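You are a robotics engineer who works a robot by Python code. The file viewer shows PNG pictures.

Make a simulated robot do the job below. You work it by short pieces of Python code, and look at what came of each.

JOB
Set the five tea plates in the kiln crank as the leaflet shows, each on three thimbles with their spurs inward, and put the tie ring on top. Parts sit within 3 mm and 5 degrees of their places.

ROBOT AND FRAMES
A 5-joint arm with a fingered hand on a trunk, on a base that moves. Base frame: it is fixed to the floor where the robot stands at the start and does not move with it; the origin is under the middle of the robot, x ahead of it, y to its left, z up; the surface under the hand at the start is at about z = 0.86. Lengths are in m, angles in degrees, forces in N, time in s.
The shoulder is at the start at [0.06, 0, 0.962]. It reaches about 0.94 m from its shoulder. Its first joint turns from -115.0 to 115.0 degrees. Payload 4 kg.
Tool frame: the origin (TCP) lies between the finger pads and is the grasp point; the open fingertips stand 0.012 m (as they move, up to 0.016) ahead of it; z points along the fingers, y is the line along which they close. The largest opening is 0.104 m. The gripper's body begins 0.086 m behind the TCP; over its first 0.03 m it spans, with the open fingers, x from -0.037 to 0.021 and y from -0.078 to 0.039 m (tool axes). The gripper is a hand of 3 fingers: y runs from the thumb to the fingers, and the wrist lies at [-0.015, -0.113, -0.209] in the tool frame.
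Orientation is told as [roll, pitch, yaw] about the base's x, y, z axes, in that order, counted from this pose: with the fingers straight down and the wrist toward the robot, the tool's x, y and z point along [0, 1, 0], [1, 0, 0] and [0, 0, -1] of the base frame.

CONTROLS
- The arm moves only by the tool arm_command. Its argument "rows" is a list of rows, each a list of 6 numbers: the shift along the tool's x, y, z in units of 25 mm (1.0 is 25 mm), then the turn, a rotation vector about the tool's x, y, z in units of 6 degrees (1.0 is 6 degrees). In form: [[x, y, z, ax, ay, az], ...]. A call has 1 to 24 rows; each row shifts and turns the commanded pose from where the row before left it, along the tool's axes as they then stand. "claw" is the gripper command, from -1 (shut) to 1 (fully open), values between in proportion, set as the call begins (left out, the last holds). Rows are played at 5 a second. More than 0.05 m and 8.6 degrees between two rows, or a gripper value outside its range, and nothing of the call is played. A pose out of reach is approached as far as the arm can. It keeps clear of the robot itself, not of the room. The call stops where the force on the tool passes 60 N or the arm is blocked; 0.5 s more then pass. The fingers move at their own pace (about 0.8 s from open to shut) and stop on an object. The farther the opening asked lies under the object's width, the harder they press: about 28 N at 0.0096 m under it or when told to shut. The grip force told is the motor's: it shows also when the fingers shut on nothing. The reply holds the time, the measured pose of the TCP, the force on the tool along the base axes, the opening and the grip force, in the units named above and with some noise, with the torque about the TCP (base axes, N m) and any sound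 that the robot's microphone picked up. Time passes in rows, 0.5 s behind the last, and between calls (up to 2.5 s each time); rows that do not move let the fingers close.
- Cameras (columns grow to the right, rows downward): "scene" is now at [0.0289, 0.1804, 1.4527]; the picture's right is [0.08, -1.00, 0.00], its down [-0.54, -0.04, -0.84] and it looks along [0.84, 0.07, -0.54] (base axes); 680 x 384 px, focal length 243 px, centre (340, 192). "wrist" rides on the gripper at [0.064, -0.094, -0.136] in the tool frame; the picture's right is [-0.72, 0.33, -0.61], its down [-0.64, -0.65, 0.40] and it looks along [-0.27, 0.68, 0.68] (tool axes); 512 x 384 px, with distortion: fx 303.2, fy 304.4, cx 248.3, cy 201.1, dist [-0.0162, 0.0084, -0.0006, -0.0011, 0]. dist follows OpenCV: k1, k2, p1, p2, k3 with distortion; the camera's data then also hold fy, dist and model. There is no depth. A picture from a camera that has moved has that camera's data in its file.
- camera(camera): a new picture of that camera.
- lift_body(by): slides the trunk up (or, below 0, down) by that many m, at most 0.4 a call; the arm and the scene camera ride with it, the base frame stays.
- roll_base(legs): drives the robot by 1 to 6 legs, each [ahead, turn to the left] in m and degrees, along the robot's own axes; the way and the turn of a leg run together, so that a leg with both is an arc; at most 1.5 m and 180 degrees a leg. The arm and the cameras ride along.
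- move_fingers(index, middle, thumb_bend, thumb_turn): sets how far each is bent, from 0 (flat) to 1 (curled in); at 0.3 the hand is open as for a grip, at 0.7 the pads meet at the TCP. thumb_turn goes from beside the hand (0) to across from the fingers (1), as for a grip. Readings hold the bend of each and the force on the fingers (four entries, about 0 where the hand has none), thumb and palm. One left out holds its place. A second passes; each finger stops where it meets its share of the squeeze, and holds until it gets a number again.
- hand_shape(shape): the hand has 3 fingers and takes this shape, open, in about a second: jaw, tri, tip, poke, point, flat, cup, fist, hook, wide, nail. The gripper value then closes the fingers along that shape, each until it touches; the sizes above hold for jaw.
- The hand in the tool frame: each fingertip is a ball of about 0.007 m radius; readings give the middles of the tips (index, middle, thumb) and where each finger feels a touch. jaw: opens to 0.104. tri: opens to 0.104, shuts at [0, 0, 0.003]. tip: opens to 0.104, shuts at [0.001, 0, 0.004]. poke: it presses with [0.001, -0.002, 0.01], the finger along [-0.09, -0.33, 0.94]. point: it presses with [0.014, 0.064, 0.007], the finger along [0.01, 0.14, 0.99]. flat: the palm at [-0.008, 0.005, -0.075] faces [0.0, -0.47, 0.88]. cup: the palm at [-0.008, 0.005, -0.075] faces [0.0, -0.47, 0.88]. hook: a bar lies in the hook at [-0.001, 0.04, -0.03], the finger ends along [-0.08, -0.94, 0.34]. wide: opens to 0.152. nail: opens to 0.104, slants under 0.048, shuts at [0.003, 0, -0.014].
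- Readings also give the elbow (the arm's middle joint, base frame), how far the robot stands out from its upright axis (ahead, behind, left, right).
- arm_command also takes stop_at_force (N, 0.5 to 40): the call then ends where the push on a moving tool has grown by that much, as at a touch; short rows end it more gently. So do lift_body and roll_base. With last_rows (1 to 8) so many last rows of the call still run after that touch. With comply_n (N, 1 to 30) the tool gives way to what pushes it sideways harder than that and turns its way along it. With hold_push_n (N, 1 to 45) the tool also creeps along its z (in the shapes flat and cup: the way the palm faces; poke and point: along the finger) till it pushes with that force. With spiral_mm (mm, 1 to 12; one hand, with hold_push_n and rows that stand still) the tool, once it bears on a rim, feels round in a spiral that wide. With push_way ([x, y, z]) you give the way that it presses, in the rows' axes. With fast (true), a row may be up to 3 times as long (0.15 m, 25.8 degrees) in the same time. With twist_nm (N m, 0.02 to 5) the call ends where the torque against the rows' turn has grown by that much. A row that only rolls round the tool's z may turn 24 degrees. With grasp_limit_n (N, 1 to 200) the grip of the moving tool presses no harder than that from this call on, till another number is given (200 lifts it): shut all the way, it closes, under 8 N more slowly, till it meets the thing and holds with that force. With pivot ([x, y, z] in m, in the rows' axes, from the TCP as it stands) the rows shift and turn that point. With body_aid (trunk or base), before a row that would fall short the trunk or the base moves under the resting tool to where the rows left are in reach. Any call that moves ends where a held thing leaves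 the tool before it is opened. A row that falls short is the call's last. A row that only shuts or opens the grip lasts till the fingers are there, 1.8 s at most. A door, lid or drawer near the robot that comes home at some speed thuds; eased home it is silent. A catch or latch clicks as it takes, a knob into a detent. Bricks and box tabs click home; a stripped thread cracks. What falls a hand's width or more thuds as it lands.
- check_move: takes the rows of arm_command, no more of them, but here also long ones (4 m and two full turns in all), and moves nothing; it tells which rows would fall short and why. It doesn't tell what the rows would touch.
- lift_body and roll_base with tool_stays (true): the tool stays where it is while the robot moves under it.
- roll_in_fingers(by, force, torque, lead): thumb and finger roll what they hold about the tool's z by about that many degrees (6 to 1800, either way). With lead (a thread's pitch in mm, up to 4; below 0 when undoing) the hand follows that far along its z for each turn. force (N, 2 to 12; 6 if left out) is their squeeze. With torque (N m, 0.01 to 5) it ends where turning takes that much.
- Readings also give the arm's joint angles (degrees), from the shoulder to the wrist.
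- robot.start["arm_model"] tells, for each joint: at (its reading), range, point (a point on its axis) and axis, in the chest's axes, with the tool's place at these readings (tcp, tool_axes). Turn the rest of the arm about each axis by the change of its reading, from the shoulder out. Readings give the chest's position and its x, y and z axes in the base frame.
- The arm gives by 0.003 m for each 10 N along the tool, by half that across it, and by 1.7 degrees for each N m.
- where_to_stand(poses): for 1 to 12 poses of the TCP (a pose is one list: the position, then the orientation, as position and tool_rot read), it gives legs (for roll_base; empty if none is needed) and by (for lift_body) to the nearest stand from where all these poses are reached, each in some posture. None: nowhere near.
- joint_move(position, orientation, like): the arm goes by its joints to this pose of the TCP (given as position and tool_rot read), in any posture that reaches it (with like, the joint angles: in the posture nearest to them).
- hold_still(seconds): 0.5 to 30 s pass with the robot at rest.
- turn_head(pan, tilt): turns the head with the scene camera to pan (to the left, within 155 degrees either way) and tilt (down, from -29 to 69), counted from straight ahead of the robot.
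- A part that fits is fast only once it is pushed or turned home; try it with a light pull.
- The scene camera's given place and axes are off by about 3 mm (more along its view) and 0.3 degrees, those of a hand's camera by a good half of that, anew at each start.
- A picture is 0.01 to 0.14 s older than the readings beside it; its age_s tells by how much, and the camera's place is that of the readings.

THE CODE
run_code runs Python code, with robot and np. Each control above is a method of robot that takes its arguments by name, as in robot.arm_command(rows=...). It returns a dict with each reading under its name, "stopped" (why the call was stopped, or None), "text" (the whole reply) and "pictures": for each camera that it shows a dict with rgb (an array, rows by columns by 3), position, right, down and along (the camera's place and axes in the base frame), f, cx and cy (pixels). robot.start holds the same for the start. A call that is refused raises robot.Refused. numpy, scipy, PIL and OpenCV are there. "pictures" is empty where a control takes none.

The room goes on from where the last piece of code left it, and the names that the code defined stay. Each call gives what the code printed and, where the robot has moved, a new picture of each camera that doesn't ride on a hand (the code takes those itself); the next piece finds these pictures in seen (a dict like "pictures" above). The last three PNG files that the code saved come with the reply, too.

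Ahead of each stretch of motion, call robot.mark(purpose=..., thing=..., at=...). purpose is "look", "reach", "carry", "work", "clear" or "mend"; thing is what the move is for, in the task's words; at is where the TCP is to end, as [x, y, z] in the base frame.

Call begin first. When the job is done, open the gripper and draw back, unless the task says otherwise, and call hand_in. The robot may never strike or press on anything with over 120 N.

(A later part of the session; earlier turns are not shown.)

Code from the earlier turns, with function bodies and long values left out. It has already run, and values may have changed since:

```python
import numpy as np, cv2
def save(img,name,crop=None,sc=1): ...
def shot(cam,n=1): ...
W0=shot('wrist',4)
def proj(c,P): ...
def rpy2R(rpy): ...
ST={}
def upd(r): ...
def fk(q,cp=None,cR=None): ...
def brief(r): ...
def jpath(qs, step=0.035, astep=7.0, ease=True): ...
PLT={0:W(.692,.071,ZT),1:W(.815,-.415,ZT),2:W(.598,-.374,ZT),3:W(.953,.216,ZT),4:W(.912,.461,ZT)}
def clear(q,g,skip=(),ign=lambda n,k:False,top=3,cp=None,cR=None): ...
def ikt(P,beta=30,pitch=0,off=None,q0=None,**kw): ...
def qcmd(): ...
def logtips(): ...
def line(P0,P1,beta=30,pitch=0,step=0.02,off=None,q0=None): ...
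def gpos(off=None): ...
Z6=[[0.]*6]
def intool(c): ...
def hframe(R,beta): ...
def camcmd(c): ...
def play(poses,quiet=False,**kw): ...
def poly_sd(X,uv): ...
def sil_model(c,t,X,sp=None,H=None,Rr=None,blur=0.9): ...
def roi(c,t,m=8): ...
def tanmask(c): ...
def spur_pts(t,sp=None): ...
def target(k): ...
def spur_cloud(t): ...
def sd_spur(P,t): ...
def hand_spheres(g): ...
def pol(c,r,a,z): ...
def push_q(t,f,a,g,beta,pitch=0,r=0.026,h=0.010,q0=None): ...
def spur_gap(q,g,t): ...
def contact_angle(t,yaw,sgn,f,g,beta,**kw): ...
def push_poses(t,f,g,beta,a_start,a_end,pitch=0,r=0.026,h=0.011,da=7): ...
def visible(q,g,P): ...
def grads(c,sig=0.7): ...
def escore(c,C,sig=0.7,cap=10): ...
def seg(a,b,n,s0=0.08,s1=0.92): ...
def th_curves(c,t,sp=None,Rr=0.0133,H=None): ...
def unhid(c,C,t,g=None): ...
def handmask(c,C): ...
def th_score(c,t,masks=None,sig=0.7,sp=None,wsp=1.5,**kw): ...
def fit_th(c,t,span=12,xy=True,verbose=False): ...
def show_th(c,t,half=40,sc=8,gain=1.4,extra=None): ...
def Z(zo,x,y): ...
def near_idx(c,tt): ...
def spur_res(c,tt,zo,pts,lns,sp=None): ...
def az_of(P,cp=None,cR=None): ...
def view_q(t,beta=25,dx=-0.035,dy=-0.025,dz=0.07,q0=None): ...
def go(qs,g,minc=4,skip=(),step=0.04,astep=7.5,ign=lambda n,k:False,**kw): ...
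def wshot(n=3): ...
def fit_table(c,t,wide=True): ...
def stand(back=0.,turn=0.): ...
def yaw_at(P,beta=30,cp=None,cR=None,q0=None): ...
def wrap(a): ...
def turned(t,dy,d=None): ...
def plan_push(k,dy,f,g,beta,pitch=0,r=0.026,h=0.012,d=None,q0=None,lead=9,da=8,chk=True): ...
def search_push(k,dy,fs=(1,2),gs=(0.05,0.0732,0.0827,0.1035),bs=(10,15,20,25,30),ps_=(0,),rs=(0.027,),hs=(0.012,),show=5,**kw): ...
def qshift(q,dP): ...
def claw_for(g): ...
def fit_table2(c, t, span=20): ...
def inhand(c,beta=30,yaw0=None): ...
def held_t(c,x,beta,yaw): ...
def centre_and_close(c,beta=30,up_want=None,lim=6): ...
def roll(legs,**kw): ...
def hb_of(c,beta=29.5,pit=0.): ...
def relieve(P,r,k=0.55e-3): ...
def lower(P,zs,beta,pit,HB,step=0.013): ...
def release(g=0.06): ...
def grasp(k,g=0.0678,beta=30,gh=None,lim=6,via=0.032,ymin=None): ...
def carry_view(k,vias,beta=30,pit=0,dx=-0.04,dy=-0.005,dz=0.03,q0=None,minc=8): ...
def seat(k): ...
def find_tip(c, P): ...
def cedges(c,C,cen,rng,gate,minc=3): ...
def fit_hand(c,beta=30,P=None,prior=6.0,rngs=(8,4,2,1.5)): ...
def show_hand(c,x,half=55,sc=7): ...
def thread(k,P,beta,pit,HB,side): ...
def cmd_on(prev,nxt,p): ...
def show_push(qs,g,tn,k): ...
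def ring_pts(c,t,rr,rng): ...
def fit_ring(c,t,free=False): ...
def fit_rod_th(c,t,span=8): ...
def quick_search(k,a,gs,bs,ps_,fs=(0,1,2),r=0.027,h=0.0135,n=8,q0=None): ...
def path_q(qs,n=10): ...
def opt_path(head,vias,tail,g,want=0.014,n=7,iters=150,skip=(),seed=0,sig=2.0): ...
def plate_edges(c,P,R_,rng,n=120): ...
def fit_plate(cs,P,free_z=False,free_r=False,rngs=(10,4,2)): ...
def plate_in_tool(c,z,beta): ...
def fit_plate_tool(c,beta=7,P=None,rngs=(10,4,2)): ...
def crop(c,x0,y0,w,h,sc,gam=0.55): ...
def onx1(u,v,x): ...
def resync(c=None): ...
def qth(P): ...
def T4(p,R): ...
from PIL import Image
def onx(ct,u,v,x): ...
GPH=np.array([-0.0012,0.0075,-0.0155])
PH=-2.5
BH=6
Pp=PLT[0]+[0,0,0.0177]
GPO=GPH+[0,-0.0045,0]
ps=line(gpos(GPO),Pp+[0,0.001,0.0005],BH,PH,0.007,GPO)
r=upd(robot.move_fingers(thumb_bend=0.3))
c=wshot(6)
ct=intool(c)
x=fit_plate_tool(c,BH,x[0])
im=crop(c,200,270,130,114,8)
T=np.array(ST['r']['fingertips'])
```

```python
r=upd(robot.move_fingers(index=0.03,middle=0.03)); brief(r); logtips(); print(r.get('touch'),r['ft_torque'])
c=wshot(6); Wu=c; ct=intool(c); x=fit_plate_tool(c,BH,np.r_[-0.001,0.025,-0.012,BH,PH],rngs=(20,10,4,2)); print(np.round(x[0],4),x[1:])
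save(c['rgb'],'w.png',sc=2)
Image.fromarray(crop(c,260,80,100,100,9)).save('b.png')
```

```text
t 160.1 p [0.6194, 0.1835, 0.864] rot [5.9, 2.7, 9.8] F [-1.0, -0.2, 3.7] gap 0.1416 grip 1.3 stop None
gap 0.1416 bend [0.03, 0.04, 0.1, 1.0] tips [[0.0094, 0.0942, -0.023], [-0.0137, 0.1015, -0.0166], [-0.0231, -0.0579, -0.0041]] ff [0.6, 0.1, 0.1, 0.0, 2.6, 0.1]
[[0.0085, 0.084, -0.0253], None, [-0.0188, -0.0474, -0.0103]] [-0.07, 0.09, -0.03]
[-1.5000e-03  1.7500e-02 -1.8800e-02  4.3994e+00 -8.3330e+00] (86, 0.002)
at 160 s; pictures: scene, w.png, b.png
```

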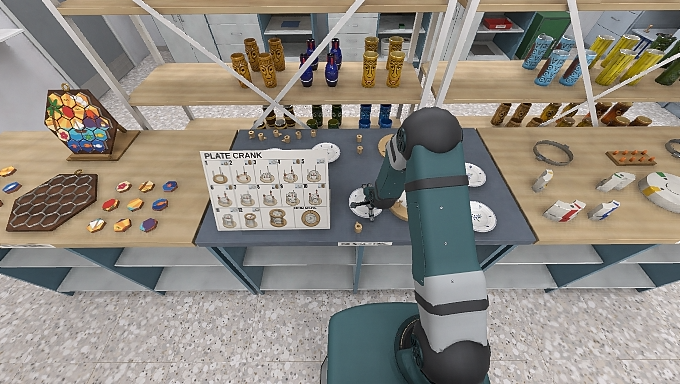

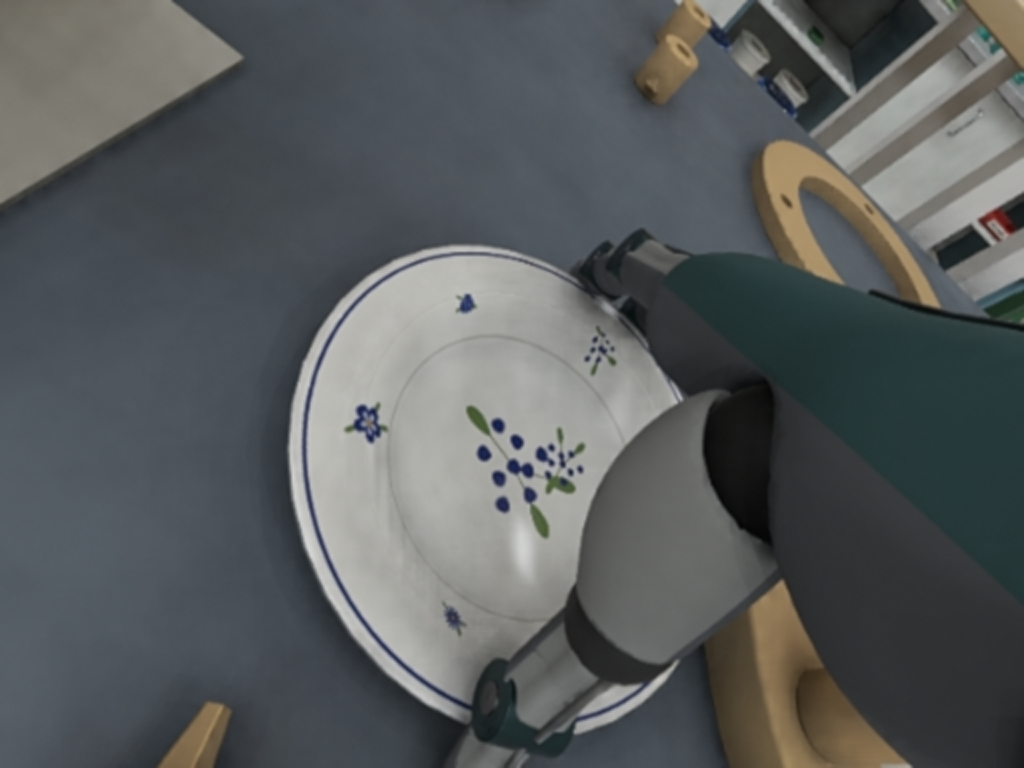

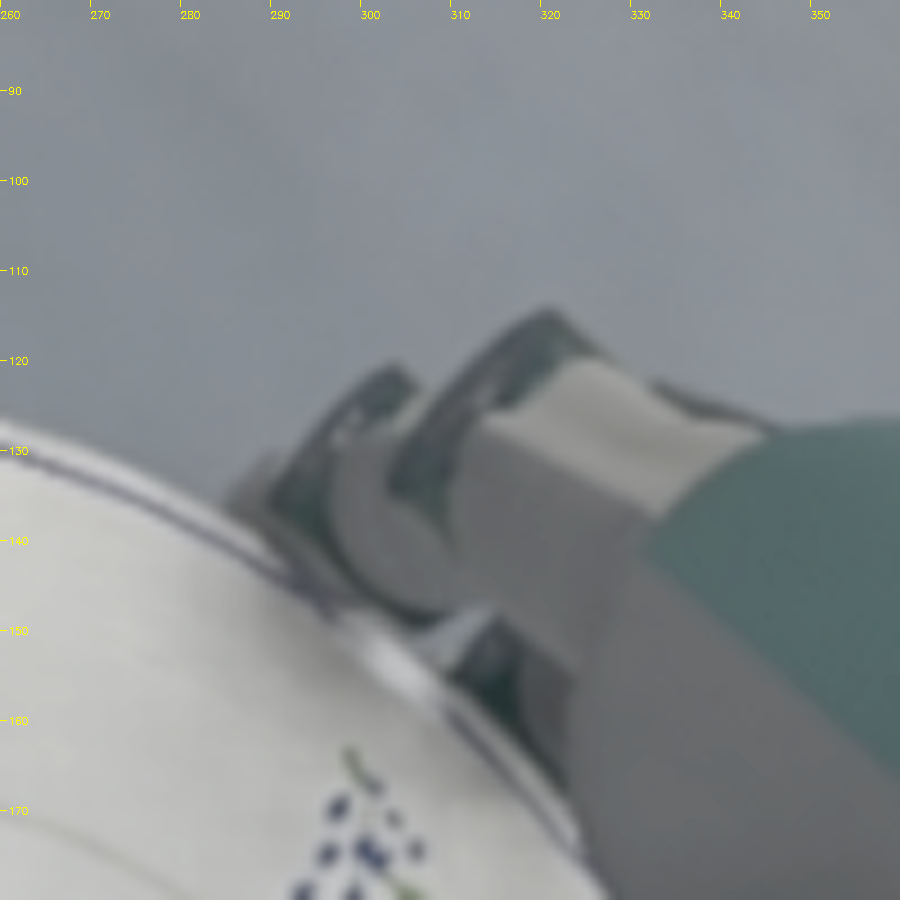

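```python
r=upd(robot.hold_still(seconds=1.5)); print(r['text'])
c=wshot(6); x=fit_plate_tool(c,BH,x[0]); print(np.round(x[0],4),x[1:])
ct=intool(c); T=np.array(r['fingertips'])
im=crop(c,200,270,130,114,8); Image.fromarray(im).save('a.png')
# jaw-open picture for comparison
for k in ['W0','W1','W2','W3','Wa','Wb','Wc','Wd','We','Wf','Wg','Wh','Wi','Wj','Wk','Wl','Wm','Wn']: print(k,globals()[k].get('gap'),end='; ')
save(W0['rgb'],'b.png',sc=2)
```

```text
t: 161.6
position: [0.6191, 0.1832, 0.8639]
tool_rot: [5.9, 2.8, 9.8]
wrist_force: [-1.3, 0.2, 3.5]
mean force: [-0.68, -0.37, 2.98]
ft_torque: [-0.08, 0.12, -0.01]
finger_gap: 0.1415
grip_force: 1.7
shape: fingers
bend: [0.03, 0.04, 0.12, 1.0]
finger forces: [0.0, 0.0, 0.0, 0.1, 3.1, 0.0]
fingertips: [[0.0092, 0.0933, -0.023], [-0.011, 0.1016, -0.0182], [-0.022, -0.0579, -0.0031]]
touch: [-, -, [-0.0183, -0.0452, -0.0118]]
joint angles: [-6.5, 46.5, 0.0, 118.4, 0.0, -19.5, 10.3]
elbow: [0.4005, 0.0875, 1.4092]
trunk travel left (down, up): [-0.714, 0.276]
robot x, y, heading: [0.0858, -0.0077, 11.5]
stands out: [0.674, 0.286, 0.326, 0.326]
chest position: [0.082, -0.0069, 1.1995]
chest axes: [[0.9798, 0.2, 0.0003], [-0.2, 0.9798, 0.0], [-0.0003, 0.0, 1.0]]
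head pan, tilt: [0.0, 52.0]
[-1.3000e-03  1.9400e-02 -1.6700e-02  5.1681e+00 -4.8427e+00] (81, 0.001)
W0 None; W1 None; W2 None; W3 None; Wa 0.0732; Wb 0.0732; Wc None; Wd 0.016; We None; Wf 0.0157; Wg 0.0196; Wh 0.0565; Wi 0.067; Wj 0.0601; Wk 0.0678; Wl 0.0579; Wm 0.0678; Wn 0.0203;
at 162 s; pictures: scene, a.png, b.png
```

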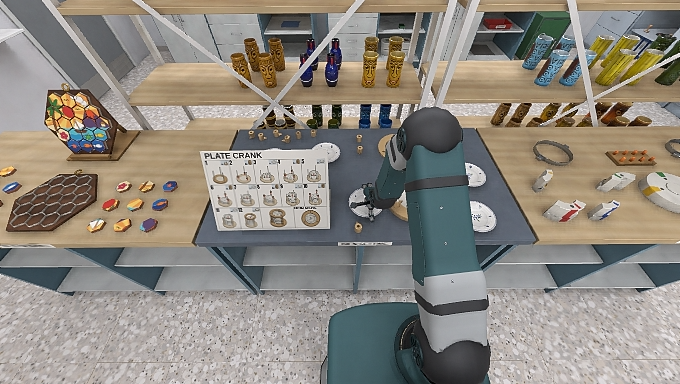

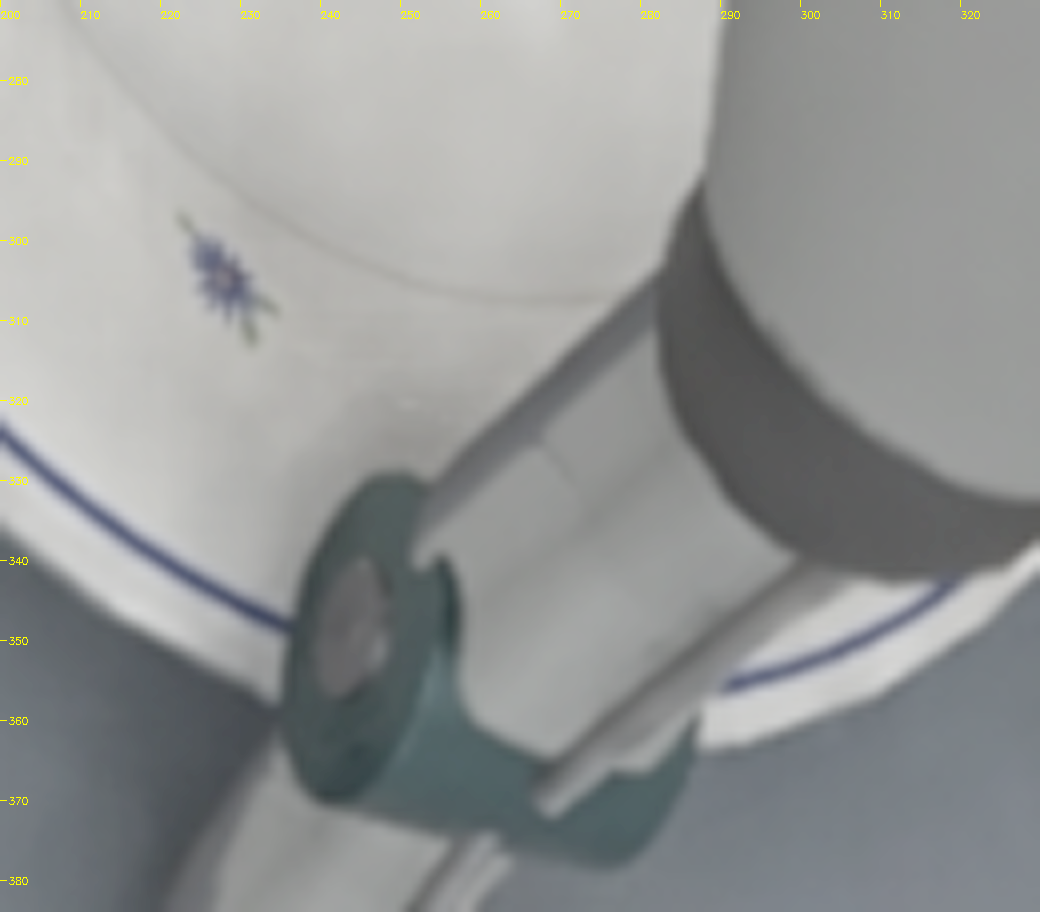

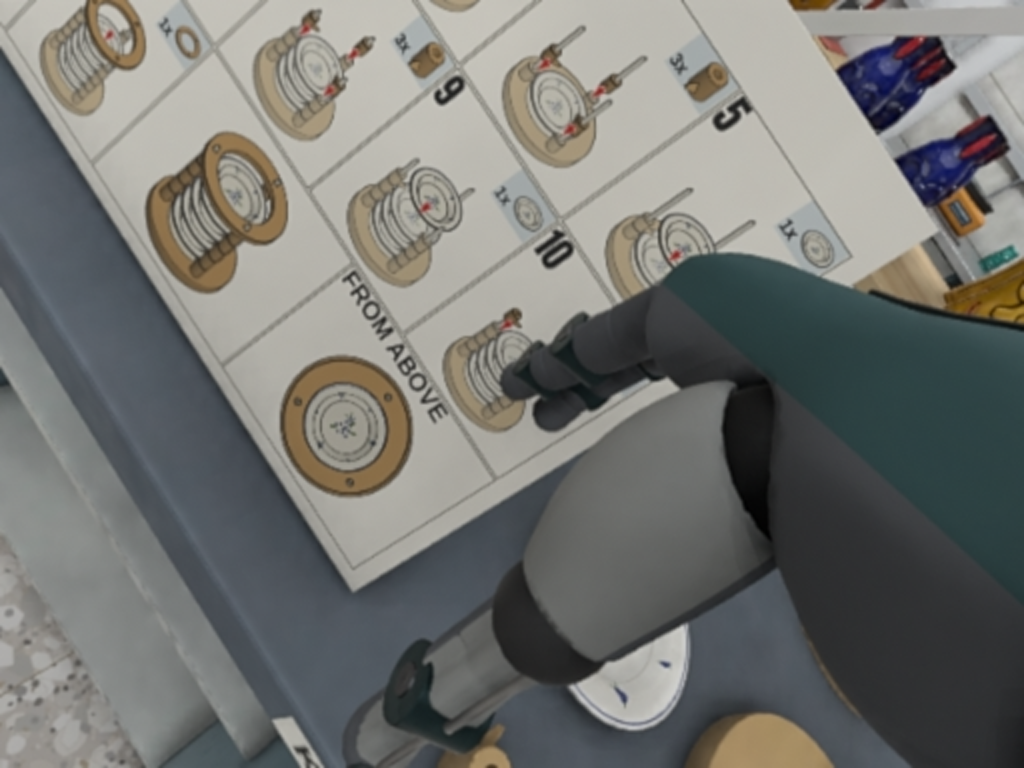

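```python
c['position']=c['rep']
Pw=ST['p']+ST['R']@x[0][:3]; print('plate now',Pw)
PLT[0]=np.array([Pw[0]+0.0008,Pw[1],0.86]); Pp=PLT[0]+[0,0,0.0177]
GP2=np.array([-0.001,0.0005,-0.0155])
q1,e=ikt(Pp+[0,0,0.001],BH,2.0,GP2,ST['q']); print(q1,fk(q1)[0],clear(q1,0.1515,top=4))
robot.mark(purpose='mend',thing='tea plate',at=list(map(float,fk(q1)[0])))
ps=jpath([qcmd(),q1],step=0.007,astep=2); print(len(ps))
r=play(ps,claw=1); logtips()
c=wshot(4); print(c['dev'],(ST['p']-ST['cmd'][0])*1e3); x=fit_plate_tool(c,BH,np.r_[GP2,BH,2],rngs=(16,10,4,2)); print(np.round(x[0],4),x[1:])
save(c['rgb'],'w.png',sc=2)
```

```text
plate now [0.63954745 0.1836609  0.87941812]
[ -6.19211724  48.12835904 116.75681338 -24.26554641   9.46954226] [0.6399197  0.18624062 0.86338132] [(3.8, 'pl0', 't1'), (7.8, 'table', 't0'), (24.4, 'th0', 't0'), (27.1, 'sp0', 't0')]
4
t 162.7 p [0.6389, 0.1853, 0.8615] rot [6.0, -1.9, 10.3] F [-0.2, 0.0, 1.1] gap 0.152 grip 0.0 stop None
gap 0.152 bend [0.14, 0.16, 0.0, 1.0] tips [[0.0062, 0.0838, -0.0145], [-0.011, 0.0832, -0.0133], [0.0008, -0.0833, -0.0155]] ff [0.0, 0.0, 0.1, 0.1, 1.3, 0.1]
[ 0.26400921 -0.37729799 -0.80799176] [-1.01970137 -0.94061862 -1.88131612]
[-1.7000e-03 -2.4000e-03 -1.5000e-02  5.7762e+00  1.6513e+00] (78, 0.004)
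at 163 s; pictures: scene, w.png
```

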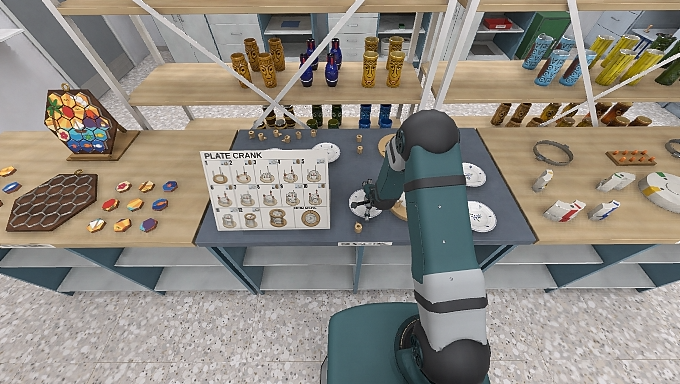

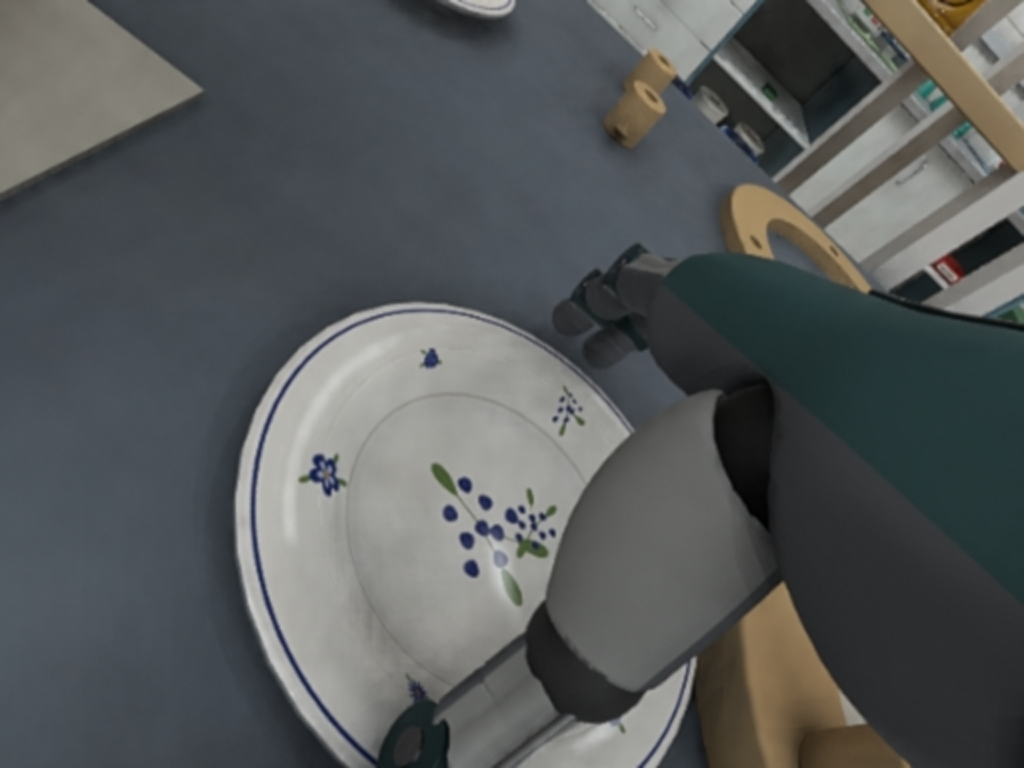

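```python
def st(tag):
    r=ST['r']; T=np.array(r['fingertips']); tc=r.get('touch') or [None]*3
    print(tag,'t',r['t'],'z',r['position'][2],'F',r['wrist_force'],'gap',r['finger_gap'],'ff',r['finger forces'][:2],r['finger forces'][4],'tips',[list(np.round(t[1:]*1e3,1)) for t in T],'rel',[None if a is None else list(np.round((np.array(a)-t)[1:]*1e3,1)) for a,t in zip(tc,T)],r['stopped'])
    return None if tc[2] is None else (T[2][2]-tc[2][2])*1e3
q0=qcmd()
r=upd(robot.arm_command(rows=Z6,claw=-1,grasp_limit_n=4)); h=st('closed')
if r['finger forces'][0]+r['finger forces'][1]>1.5 and h is not None and h>2:
    r=play([fk(qshift(q0,[0,0,0.005])),fk(qshift(q0,[0,0,0.010]))],quiet=True); h=st('lifted')
    c=robot.camera(camera='wrist')['pictures']['wrist']; LOG=[c]
    for i in range(3):
        if h is None or h<1.0: break
        r=upd(robot.hold_still(seconds=0.5)); h=st('hold'); LOG.append(robot.camera(camera='wrist')['pictures']['wrist'])
    if h is None or h<1.0:
        r=play([fk(q0)],quiet=True,claw=1); st('down')
    for c in LOG: x=fit_plate_tool(c,BH,np.r_[GP2,BH,2],rngs=(16,10,4,2)); print(np.round(x[0],4),x[1:])
```

```text
closed t 164.0 z 0.8616 F [0.9, -0.2, 2.5] gap 0.1423 ff [2.1, 1.5] 3.3 tips [[np.float64(71.3), np.float64(-6.8)], [np.float64(73.7), np.float64(-4.7)], [np.float64(-82.8), np.float64(-15.8)]] rel [[np.float64(-5.4), np.float64(-4.0)], [np.float64(-5.8), np.float64(-4.0)], [np.float64(12.9), np.float64(0.3)]] None
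at 164 s; pictures: scene
```

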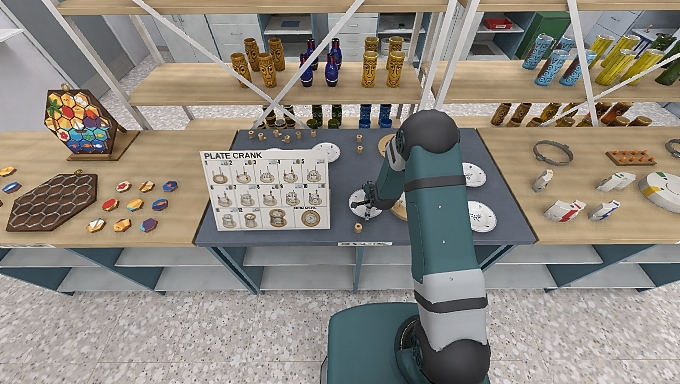

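```python
def st(tag):
    r=ST['r']; T=np.array(r['fingertips']); tc=r.get('touch') or [None]*3; f=lambda a:np.round(a*1e3,1).tolist()
    print(tag,'t',r['t'],'p',r['position'],'F',r['wrist_force'],'Fm',r.get('mean force'),'gap',r['finger_gap'],'ff',r['finger forces'][:2],r['finger forces'][4],'tips',f(T),'rel',[None if a is None else f(np.array(a)-t) for a,t in zip(tc,T)],r['stopped'])
c=wshot(4); x=fit_plate_tool(c,BH,np.r_[GP2,BH,2],rngs=(16,10,4,2)); print(np.round(x[0],4),x[1:])
for i in range(2):
    r=upd(robot.hold_still(seconds=0.6)); st('hold')
    c=wshot(3); x=fit_plate_tool(c,BH,x[0],rngs=(16,10,4,2)); print(np.round(x[0],4),x[1:])
    if x[0][4]<-3: break
ct0=intool(dict(W0,tool=(np.array(robot.start['position']),rpy2R(robot.start['tool_rot'])))) if False else ct
for xx in (0.009,0.010,0.011): P=onx(ct,203,341,xx); print(np.round(P,4),np.degrees(np.arctan2(P[1]+0.0588,0.0016-P[2])),np.hypot(P[1]+0.0588,0.0016-P[2]))
```

```text
[-1.8000e-03 -2.2000e-03 -1.5000e-02  5.7782e+00  1.7179e+00] (78, 0.001)
hold t 164.6 p [0.639, 0.1854, 0.8619] F [1.0, -0.8, 2.3] Fm [0.42, -0.05, 2.54] gap 0.1413 ff [1.9, 1.1] 3.1 tips [[6.1, 71.3, -6.8], [-11.0, 73.7, -4.7], [0.0, -83.0, -13.8]] rel [[-1.1, -5.3, -3.9], [0.7, -5.5, -3.8], [0.5, 13.1, -0.9]] None
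[-1.8000e-03 -2.4000e-03 -1.4700e-02  5.6530e+00  1.6514e+00] (77, 0.001)
hold t 165.2 p [0.6389, 0.1854, 0.8619] F [1.2, -0.3, 1.9] Fm [-0.01, -0.33, 2.66] gap 0.1411 ff [2.1, 1.0] 3.4 tips [[6.1, 71.3, -6.8], [-11.0, 73.7, -4.7], [0.0, -83.0, -13.8]] rel [[-0.8, -6.6, -4.4], [1.6, -5.7, -3.0], [-0.3, 13.4, -0.5]] None
[-1.7000e-03 -2.6000e-03 -1.4700e-02  5.6878e+00  1.6283e+00] (79, 0.0)
[ 0.009  -0.0542 -0.0195] 12.37868285290102 0.02159143488376212
[ 0.01   -0.0549 -0.0216] 9.542844620757439 0.02351168633596227
[ 0.011  -0.0556 -0.0237] 7.140141021842541 0.025480780298570583
at 165 s; pictures: scene
```

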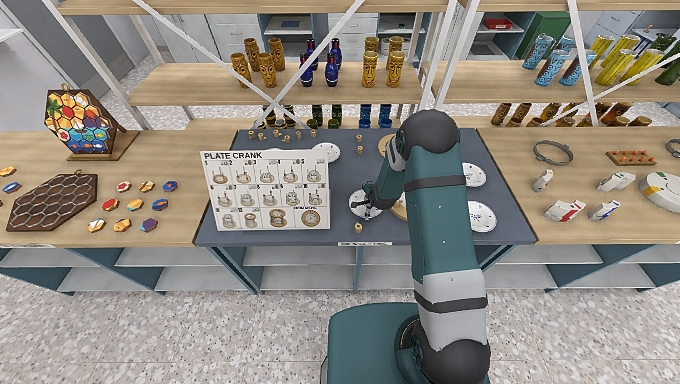

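```python
def relmove(x,Gt,beta,pitch,corr=(0,0,0)):
    # pose in which the plate (now at x in the tool frame) lies at Gt
    p,R=ST['cmd']; Pw=p+R@x[:3]+np.array(corr); q,e=ikt(Pw,beta,pitch,Gt,ST['q']); assert e<1; return q
GPH=np.array([-0.0012,0.0062,-0.0158]); PH=-3.3
q1=relmove(x[0],GPH,BH,PH); print(q1,fk(q1)[0],clear(q1,0.1515,top=4))
ps=jpath([qcmd(),q1],step=0.007,astep=2); print(len(ps))
r=play(ps,claw=1,grasp_limit_n=5); st('open')
c=wshot(4); x=fit_plate_tool(c,BH,np.r_[GPH,BH,PH],rngs=(16,10,4,2)); print(np.round(x[0],4),x[1:])
```

```text
[ -6.23082725  47.15808252 115.67070948 -16.97262188  10.7098192 ] [0.63001541 0.18416611 0.86250468] [(-5.3, 'pl0', 'i0'), (3.4, 'table', 'm0'), (17.8, 'th0', 't0'), (26.0, 'sp0', 't0')]
4
t 166.5 p [0.6309, 0.1814, 0.863] rot [5.7, 3.0, 9.4] F [-0.7, 3.3, 3.8] gap 0.1481 grip 0.1 stop None
open t 166.5 p [0.6309, 0.1814, 0.863] F [-0.7, 3.3, 3.8] Fm None gap 0.1481 ff [0.5, 3.2] 0.1 tips [[5.2, 76.9, -10.1], [-10.1, 80.7, -10.4], [0.6, -84.5, -14.7]] rel [[-0.1, -7.2, -6.9], [-5.5, 3.9, 8.1], None] None
[-1.1000e-03  1.7000e-03 -1.5000e-02  5.5960e+00 -3.1458e+00] (81, 0.002)
at 166 s; pictures: scene
```

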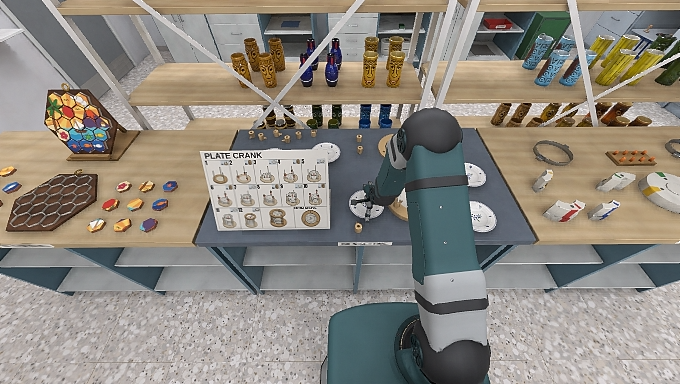

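```python
print((ST['p']-ST['cmd'][0])*1e3)
p,R=ST['cmd']
q1=qshift(qcmd(),-0.0035*R[:,1]*[1,1,0]+[0,0,0.0015])
r=play([fk(q1),fk(q1)]); st('open')
c=wshot(4); x=fit_plate_tool(c,BH,np.r_[GPH,BH,PH],rngs=(16,10,4,2)); print(np.round(x[0],4),x[1:])
```

```text
[ 0.88458883 -2.76611263  0.4953175 ]
t 167.2 p [0.6283, 0.1811, 0.8634] rot [5.6, 3.0, 9.5] F [1.0, -0.1, 1.6] gap 0.1478 grip 0.0 stop None
open t 167.2 p [0.6283, 0.1811, 0.8634] F [1.0, -0.1, 1.6] Fm None gap 0.1478 ff [0.3, 2.9] 0.0 tips [[6.3, 77.8, -9.3], [-12.2, 78.0, -9.3], [0.6, -84.5, -14.7]] rel [[-1.4, -7.8, -7.5], [-4.6, 4.9, 7.0], None] None
[-1.0000e-03  1.8000e-03 -1.3900e-02  5.5827e+00 -3.2253e+00] (80, 0.001)
at 167 s; pictures: scene
```

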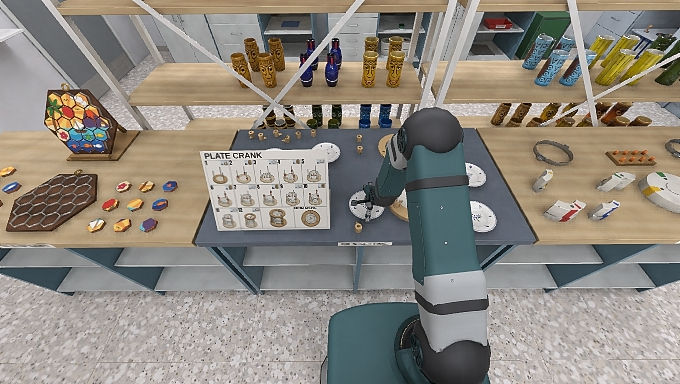

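```python
r=upd(robot.arm_command(rows=Z6,claw=1,grasp_limit_n=200)); st('open')
p,R=ST['cmd']
if ST['r']['finger_gap']>0.1505:
    q1=qshift(qcmd(),-0.004*R[:,1]*[1,1,0]+[0,0,-0.0007])
    r=play([fk(q1)],grasp_limit_n=5); st('in')
c=wshot(4); x=fit_plate_tool(c,BH,np.r_[GPH,BH,PH],rngs=(16,10,4,2)); print(np.round(x[0],4),x[1:])
```

```text
open t 167.5 p [0.6284, 0.1809, 0.8636] F [0.9, 0.8, 4.0] Fm [1.79, 0.52, 2.96] gap 0.1477 ff [0.2, 3.0] 0.0 tips [[6.3, 77.8, -9.3], [-12.2, 78.0, -9.3], [0.6, -84.5, -14.7]] rel [None, [-4.4, 4.3, 7.5], None] None
[-8.0000e-04  1.7000e-03 -1.3700e-02  5.5417e+00 -3.2164e+00] (82, 0.002)
at 168 s; pictures: scene
```

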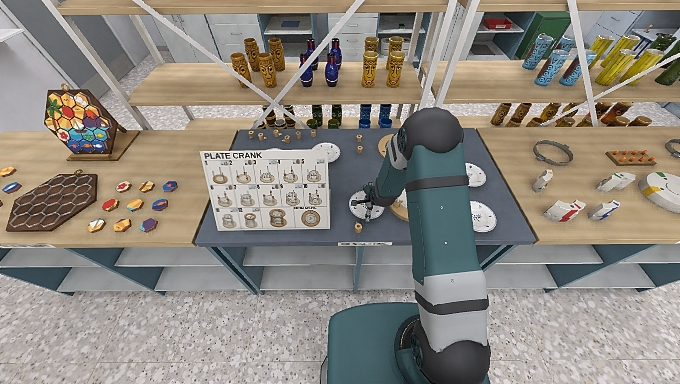

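```python
q0=qcmd(); q1=qshift(q0,[0,0,0.003])
r=play([fk(q1),fk(q1)],claw=1); st('up')
if ST['r']['finger_gap']>0.1505:
    p,R=ST['cmd']
    q2=qshift(q0,-0.0035*R[:,1]*[1,1,0]+[0,0,-0.0015])
    r=play([fk(q2)],grasp_limit_n=5); st('in')
c=wshot(4); x=fit_plate_tool(c,BH,np.r_[GPH,BH,PH],rngs=(16,10,4,2)); print(np.round(x[0],4),x[1:])
```

```text
t 168.4 p [0.626, 0.1809, 0.8646] rot [5.9, 3.3, 9.4] F [-0.3, -1.1, 1.8] gap 0.1466 grip 0.0 stop None
up t 168.4 p [0.626, 0.1809, 0.8646] F [-0.3, -1.1, 1.8] Fm None gap 0.1466 ff [0.1, 2.0] 0.0 tips [[5.2, 77.4, -9.2], [-10.6, 76.0, -8.0], [0.6, -84.5, -14.7]] rel [None, [-3.5, 2.2, 4.9], None] None
[-5.0000e-04  3.0000e-04 -1.1800e-02  5.4988e+00 -3.4457e+00] (82, 0.005)
at 168 s; pictures: scene
```

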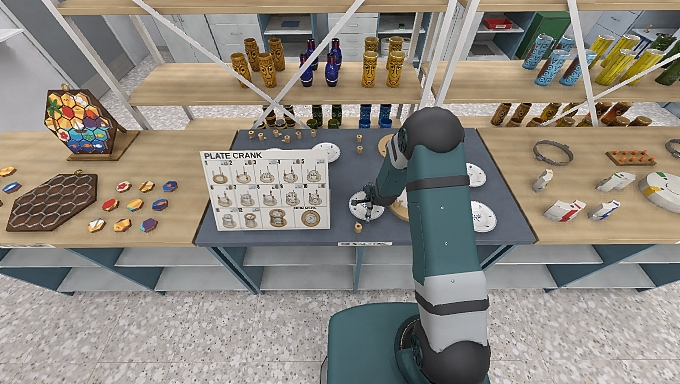

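```python
q1=qshift(qcmd(),[0.001,0,0.003])
r=play([fk(q1)],claw=1); st('up')
if ST['r']['finger_gap']<0.1505:
    r=upd(robot.hand_shape(shape='wide')); st('shape')
c=wshot(4); x=fit_plate_tool(c,BH,np.r_[x[0][:3],BH,PH],rngs=(16,10,4,2)); print(np.round(x[0],4),x[1:],(ST['p']-ST['cmd'][0])*1e3)
```

```text
t 169.1 p [0.627, 0.181, 0.8678] rot [5.7, 3.4, 9.4] F [0.2, 0.1, 0.1] gap 0.149 grip 0.0 stop None
up t 169.1 p [0.627, 0.181, 0.8678] F [0.2, 0.1, 0.1] Fm None gap 0.149 ff [0.0, 0.0] 0.0 tips [[5.5, 79.4, -12.3], [-10.9, 80.2, -10.8], [0.6, -84.5, -14.7]] rel [None, None, None] None
shape t 170.0 p [0.6271, 0.1811, 0.8676] F [-0.6, 0.4, -0.3] Fm None gap 0.1514 ff [0.0, 0.0] 0.1 tips [[6.2, 81.8, -14.0], [-10.9, 83.3, -12.5], [0.6, -84.5, -14.7]] rel [None, None, None] None
[-1.2000e-03 -9.0000e-04 -8.9000e-03  5.6256e+00 -3.5993e+00] (81, 0.001) [-0.46733737 -2.50315355 -2.40467967]
at 170 s; pictures: scene
```

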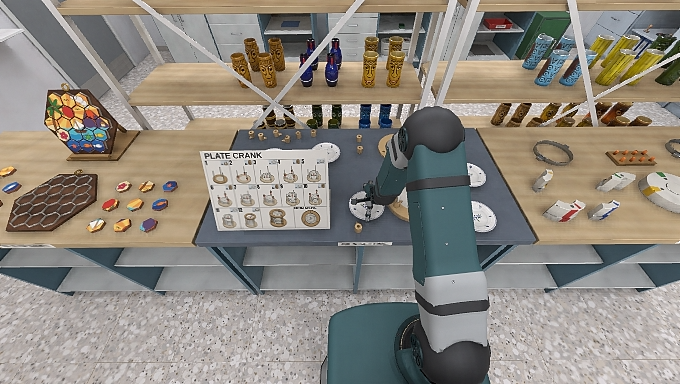

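```python
GPH=np.array([-0.0012,0.0056,-0.0148]); PH=-2.7
q1=relmove(x[0],GPH,BH,PH)
r=play(jpath([qcmd(),q1],step=0.006,astep=2),grasp_limit_n=5); st('in')
c=wshot(4); x=fit_plate_tool(c,BH,np.r_[GPH,BH,PH],rngs=(16,10,4,2)); print(np.round(x[0],4),x[1:])
if abs(x[0][2]-GPH[2])<0.0015 and ST['r']['finger forces'][1]<1 and x[0][1]>0.003:
    r=upd(robot.move_fingers(thumb_bend=0.3,thumb_turn=0.85)); st('thumb'); print(r['bend'])
    c=wshot(4); Wv=c; x=fit_plate_tool(c,BH,x[0],rngs=(16,10,4,2)); print(np.round(x[0],4),x[1:])
save(c['rgb'],'w.png',sc=2)
```

```text
t 170.6 p [0.6213, 0.181, 0.8625] rot [5.9, 3.0, 9.5] F [0.5, 0.3, 1.8] gap 0.1514 grip 0.0 stop None
in t 170.6 p [0.6213, 0.181, 0.8625] F [0.5, 0.3, 1.8] Fm None gap 0.1514 ff [0.1, 0.0] 0.1 tips [[6.2, 81.8, -14.0], [-10.9, 83.3, -12.5], [0.6, -84.5, -14.7]] rel [None, None, None] None
[-1.3000e-03  5.7000e-03 -1.4400e-02  5.6720e+00 -3.2006e+00] (84, 0.003)
thumb t 171.9 p [0.6204, 0.1814, 0.8649] F [-0.7, -1.0, 2.7] Fm [-0.6, -0.28, 0.31] gap 0.1386 ff [0.8, 1.4] 3.9 tips [[6.4, 83.0, -14.5], [-11.9, 83.9, -14.3], [5.8, -69.9, -3.1]] rel [[-1.6, -7.0, -1.9], [0.9, -5.7, 0.2], [-0.4, 10.1, -5.2]] None
[0.14, 0.15, 0.16, 1.0]
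[-9.0000e-04  8.1000e-03 -1.3800e-02  5.7105e+00 -3.4156e+00] (88, 0.001)
at 172 s; pictures: scene, w.png
```

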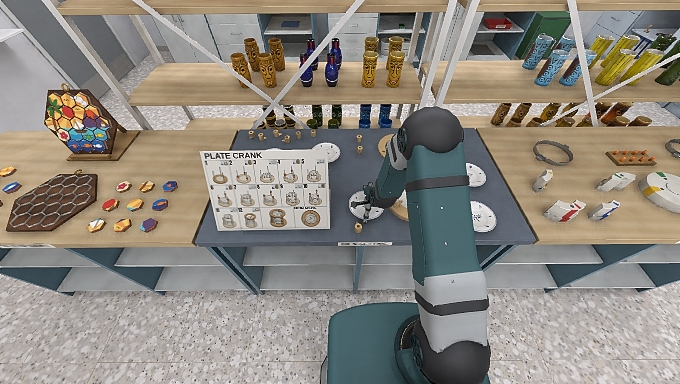

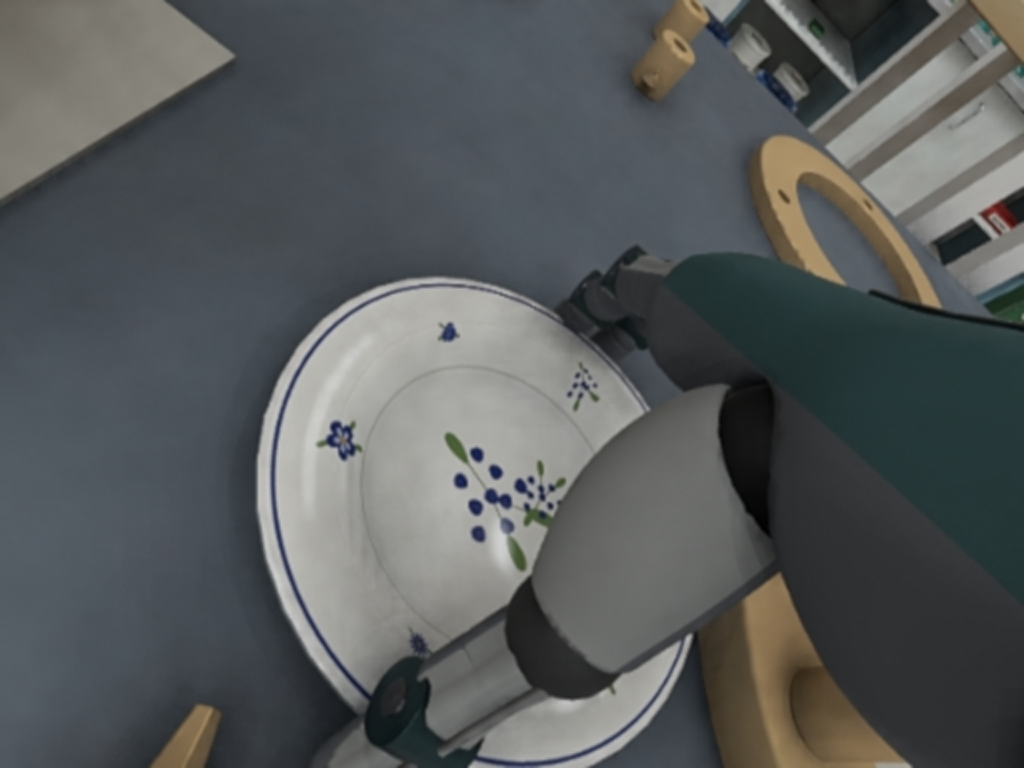

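```python
q0=qcmd(); LOG=[]
robot.mark(purpose='carry',thing='tea plate',at=[0.699,-0.0005,0.89])
r=play([fk(qshift(q0,[0,0,d])) for d in (0.003,0.007,0.012)],quiet=True,grasp_limit_n=7); st('lifted')
def hh():
    r=ST['r']; tc=r.get('touch') or [None]*3
    return None if tc[2] is None else (r['fingertips'][2][2]-tc[2][2])*1e3
LOG.append(shot('wrist',1))
for i in range(2):
    if hh() is None or hh()<0: break
    r=upd(robot.hold_still(seconds=0.7)); st('hold'); LOG.append(shot('wrist',1))
if hh() is None or hh()<0:
    r=play([fk(q0)],quiet=True); st('down')
for c in LOG: x=fit_plate_tool(c,BH,x[0],rngs=(16,10,4,2)); print(np.round(x[0],4),x[1:])
save(c['rgb'],'w.png',sc=2)
```

```text
lifted t 173.0 p [0.621, 0.1812, 0.8751] F [0.7, -1.2, 1.9] Fm None gap 0.1299 ff [0.7, 0.8] 1.8 tips [[6.4, 83.0, -14.5], [-11.9, 83.9, -14.3], [12.2, -60.7, 0.6]] rel [[-1.5, -6.2, -0.1], [0.8, -6.1, 0.5], [-0.6, 1.8, 6.0]] None
down t 173.7 p [0.621, 0.1837, 0.8671] F [1.3, -3.2, 8.8] Fm None gap 0.1334 ff [3.3, 0.0] 6.3 tips [[6.0, 83.4, -14.9], [-11.2, 82.1, -14.0], [16.9, -62.9, 0.2]] rel [[1.2, -16.6, -20.8], None, [-1.7, 1.3, 4.8]] None
[ 1.4000e-03  8.6000e-03 -6.4000e-03  7.1658e+00 -9.1018e+00] (105, 0.003)
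at 174 s; pictures: scene, w.png
```

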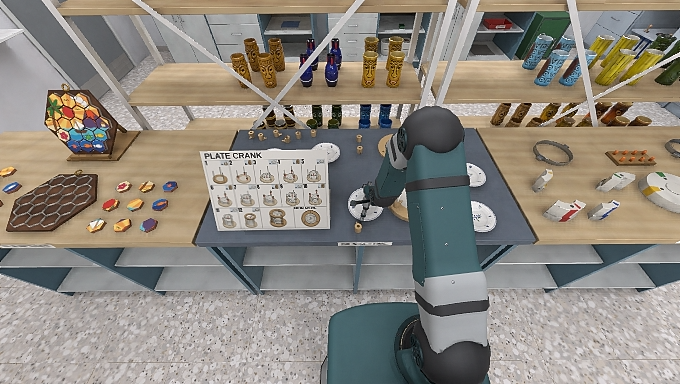

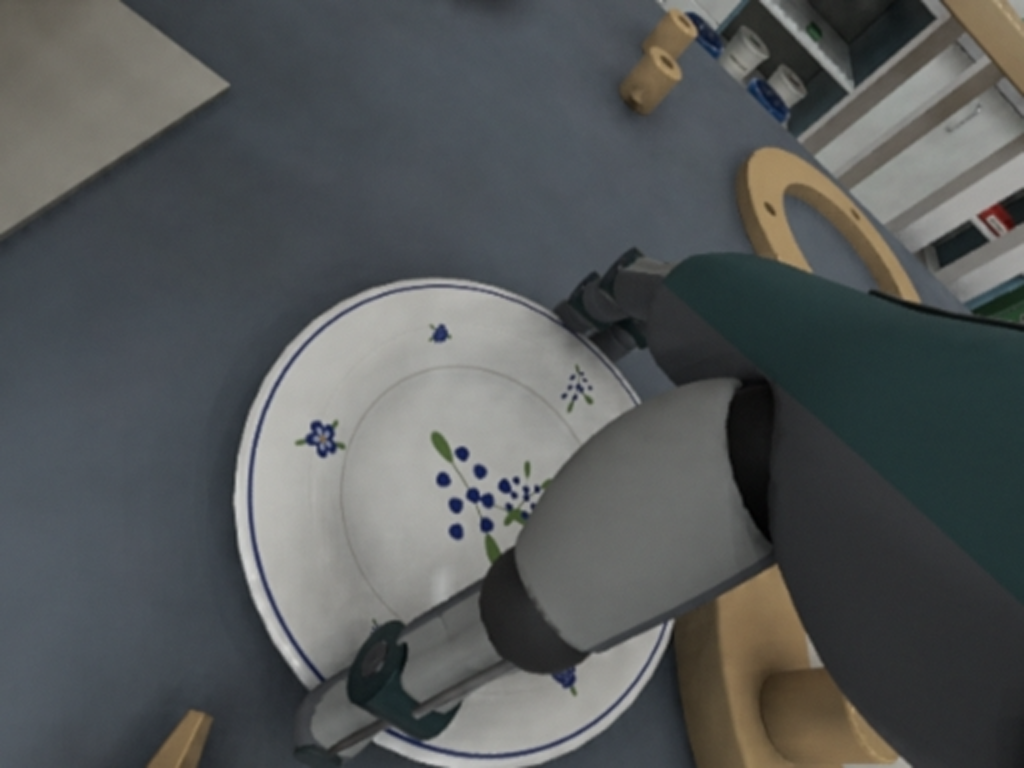

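```python
robot.mark(purpose='mend',thing='tea plate',at=[0.622,0.183,0.88])
r=play([fk(qshift(q0,[0.0005*k,0,d])) for k,d in enumerate((0.003,0.006,0.009,0.012,0.015,0.019))],quiet=True); st('lifted')
r=upd(robot.arm_command(rows=Z6,claw=1,grasp_limit_n=200)); st('open')
c=wshot(4); x=fit_plate_tool(c,BH,np.r_[0,0.005,0.004,BH,PH],rngs=(24,16,10,4,2)); print(np.round(x[0],4),x[1:],(ST['p']-ST['cmd'][0])*1e3)
print(ST['p']+ST['R']@x[0][:3])
save(c['rgb'],'w.png',sc=2)
```

```text
lifted t 175.1 p [0.6214, 0.1821, 0.8746] F [1.0, -0.8, 2.2] Fm None gap 0.1283 ff [0.0, 0.0] 1.9 tips [[8.5, 82.2, -13.4], [-11.2, 82.1, -14.0], [30.1, -57.9, -1.4]] rel [None, None, [-1.0, -0.2, 7.4]] stopped in row 5: the held thing left the tool; the commanded pose is now the measured one
open t 175.9 p [0.6215, 0.1826, 0.8739] F [0.4, -0.4, 0.1] Fm [0.27, 0.05, 1.13] gap 0.1514 ff [0.0, 0.1] 0.0 tips [[6.6, 81.6, -14.1], [-11.2, 82.8, -13.0], [-6.2, -83.9, -16.7]] rel [None, None, None] None
[ 2.0000e-03 -3.2000e-03 -2.9000e-03  5.6021e+00 -3.3283e+00] (77, 0.0) [ 0.1  0.5 -0.7]
[0.61827    0.18376789 0.87715803]
at 176 s; pictures: scene, w.png
```

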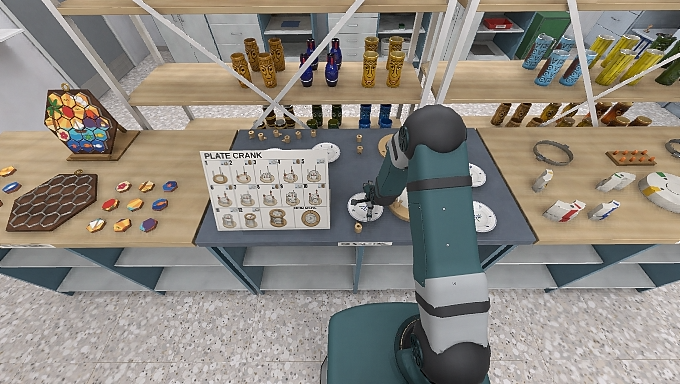

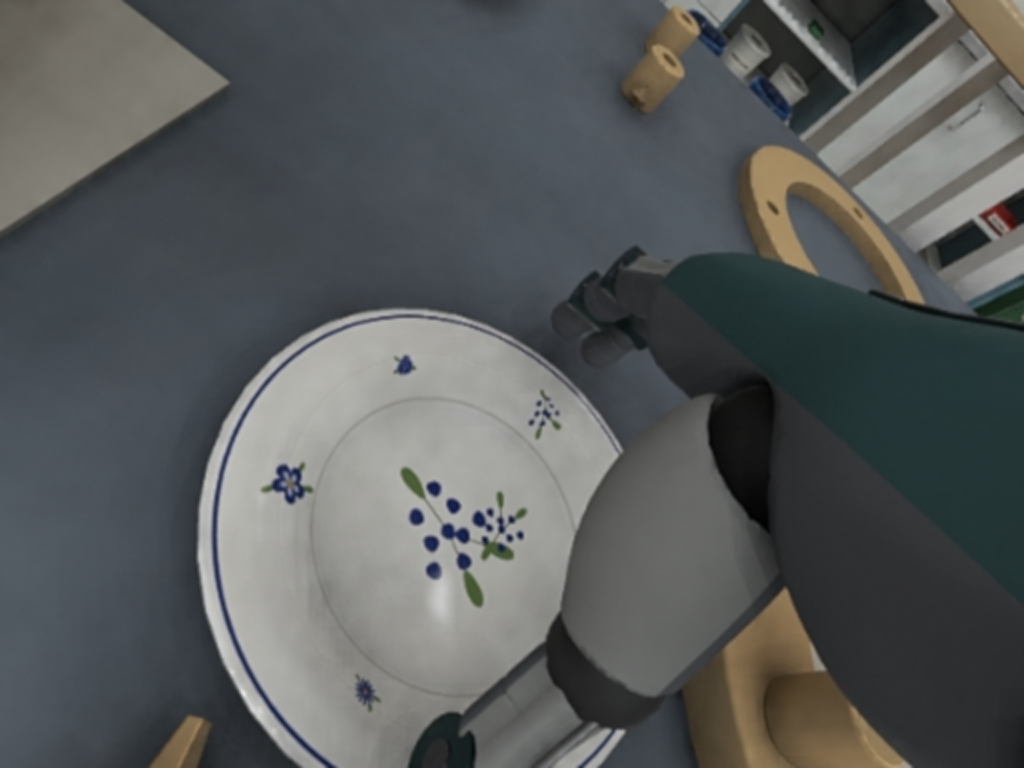

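```python
GPH=np.array([-0.0012,0.0056,-0.0148]); PH=-2.7
qa=relmove(x[0],GPH+[0,-0.003,0.005],BH,PH,corr=(0,0,0.001)); q1=relmove(x[0],GPH,BH,PH,corr=(0,0,0.001))
r=play([fk(qa),fk(q1)],grasp_limit_n=14); st('in')
c=wshot(4); x=fit_plate_tool(c,BH,np.r_[GPH,BH,PH],rngs=(16,10,4,2)); print(np.round(x[0],4),x[1:],(ST['p']-ST['cmd'][0])*1e3)
if abs(x[0][2]-GPH[2])<0.0012 and ST['r']['finger forces'][1]<1 and x[0][1]>0.003 and abs(x[0][0]-GPH[0])<0.002:
    r=upd(robot.move_fingers(thumb_bend=0.33,thumb_turn=1.0)); st('thumb'); print(r['bend'])
    c=wshot(4); Wv2=c; x=fit_plate_tool(c,BH,x[0],rngs=(16,10,4,2)); print(np.round(x[0],4),x[1:])
save(c['rgb'],'w.png',sc=2)
```

```text
t 176.7 p [0.6118, 0.1846, 0.8645] rot [6.0, 2.6, 10.1] F [0.7, -0.1, 0.3] gap 0.1514 grip 0.1 stop None
in t 176.7 p [0.6118, 0.1846, 0.8645] F [0.7, -0.1, 0.3] Fm None gap 0.1514 ff [0.0, 0.1] 0.0 tips [[6.6, 81.6, -14.1], [-11.2, 82.8, -13.0], [0.0, -84.2, -15.2]] rel [None, None, None] None
[-6.0000e-04  5.2000e-03 -1.3200e-02  5.6793e+00 -2.7722e+00] (82, 0.002) [ 0.28812125 -0.26839632 -0.04975222]
at 177 s; pictures: scene, w.png
```

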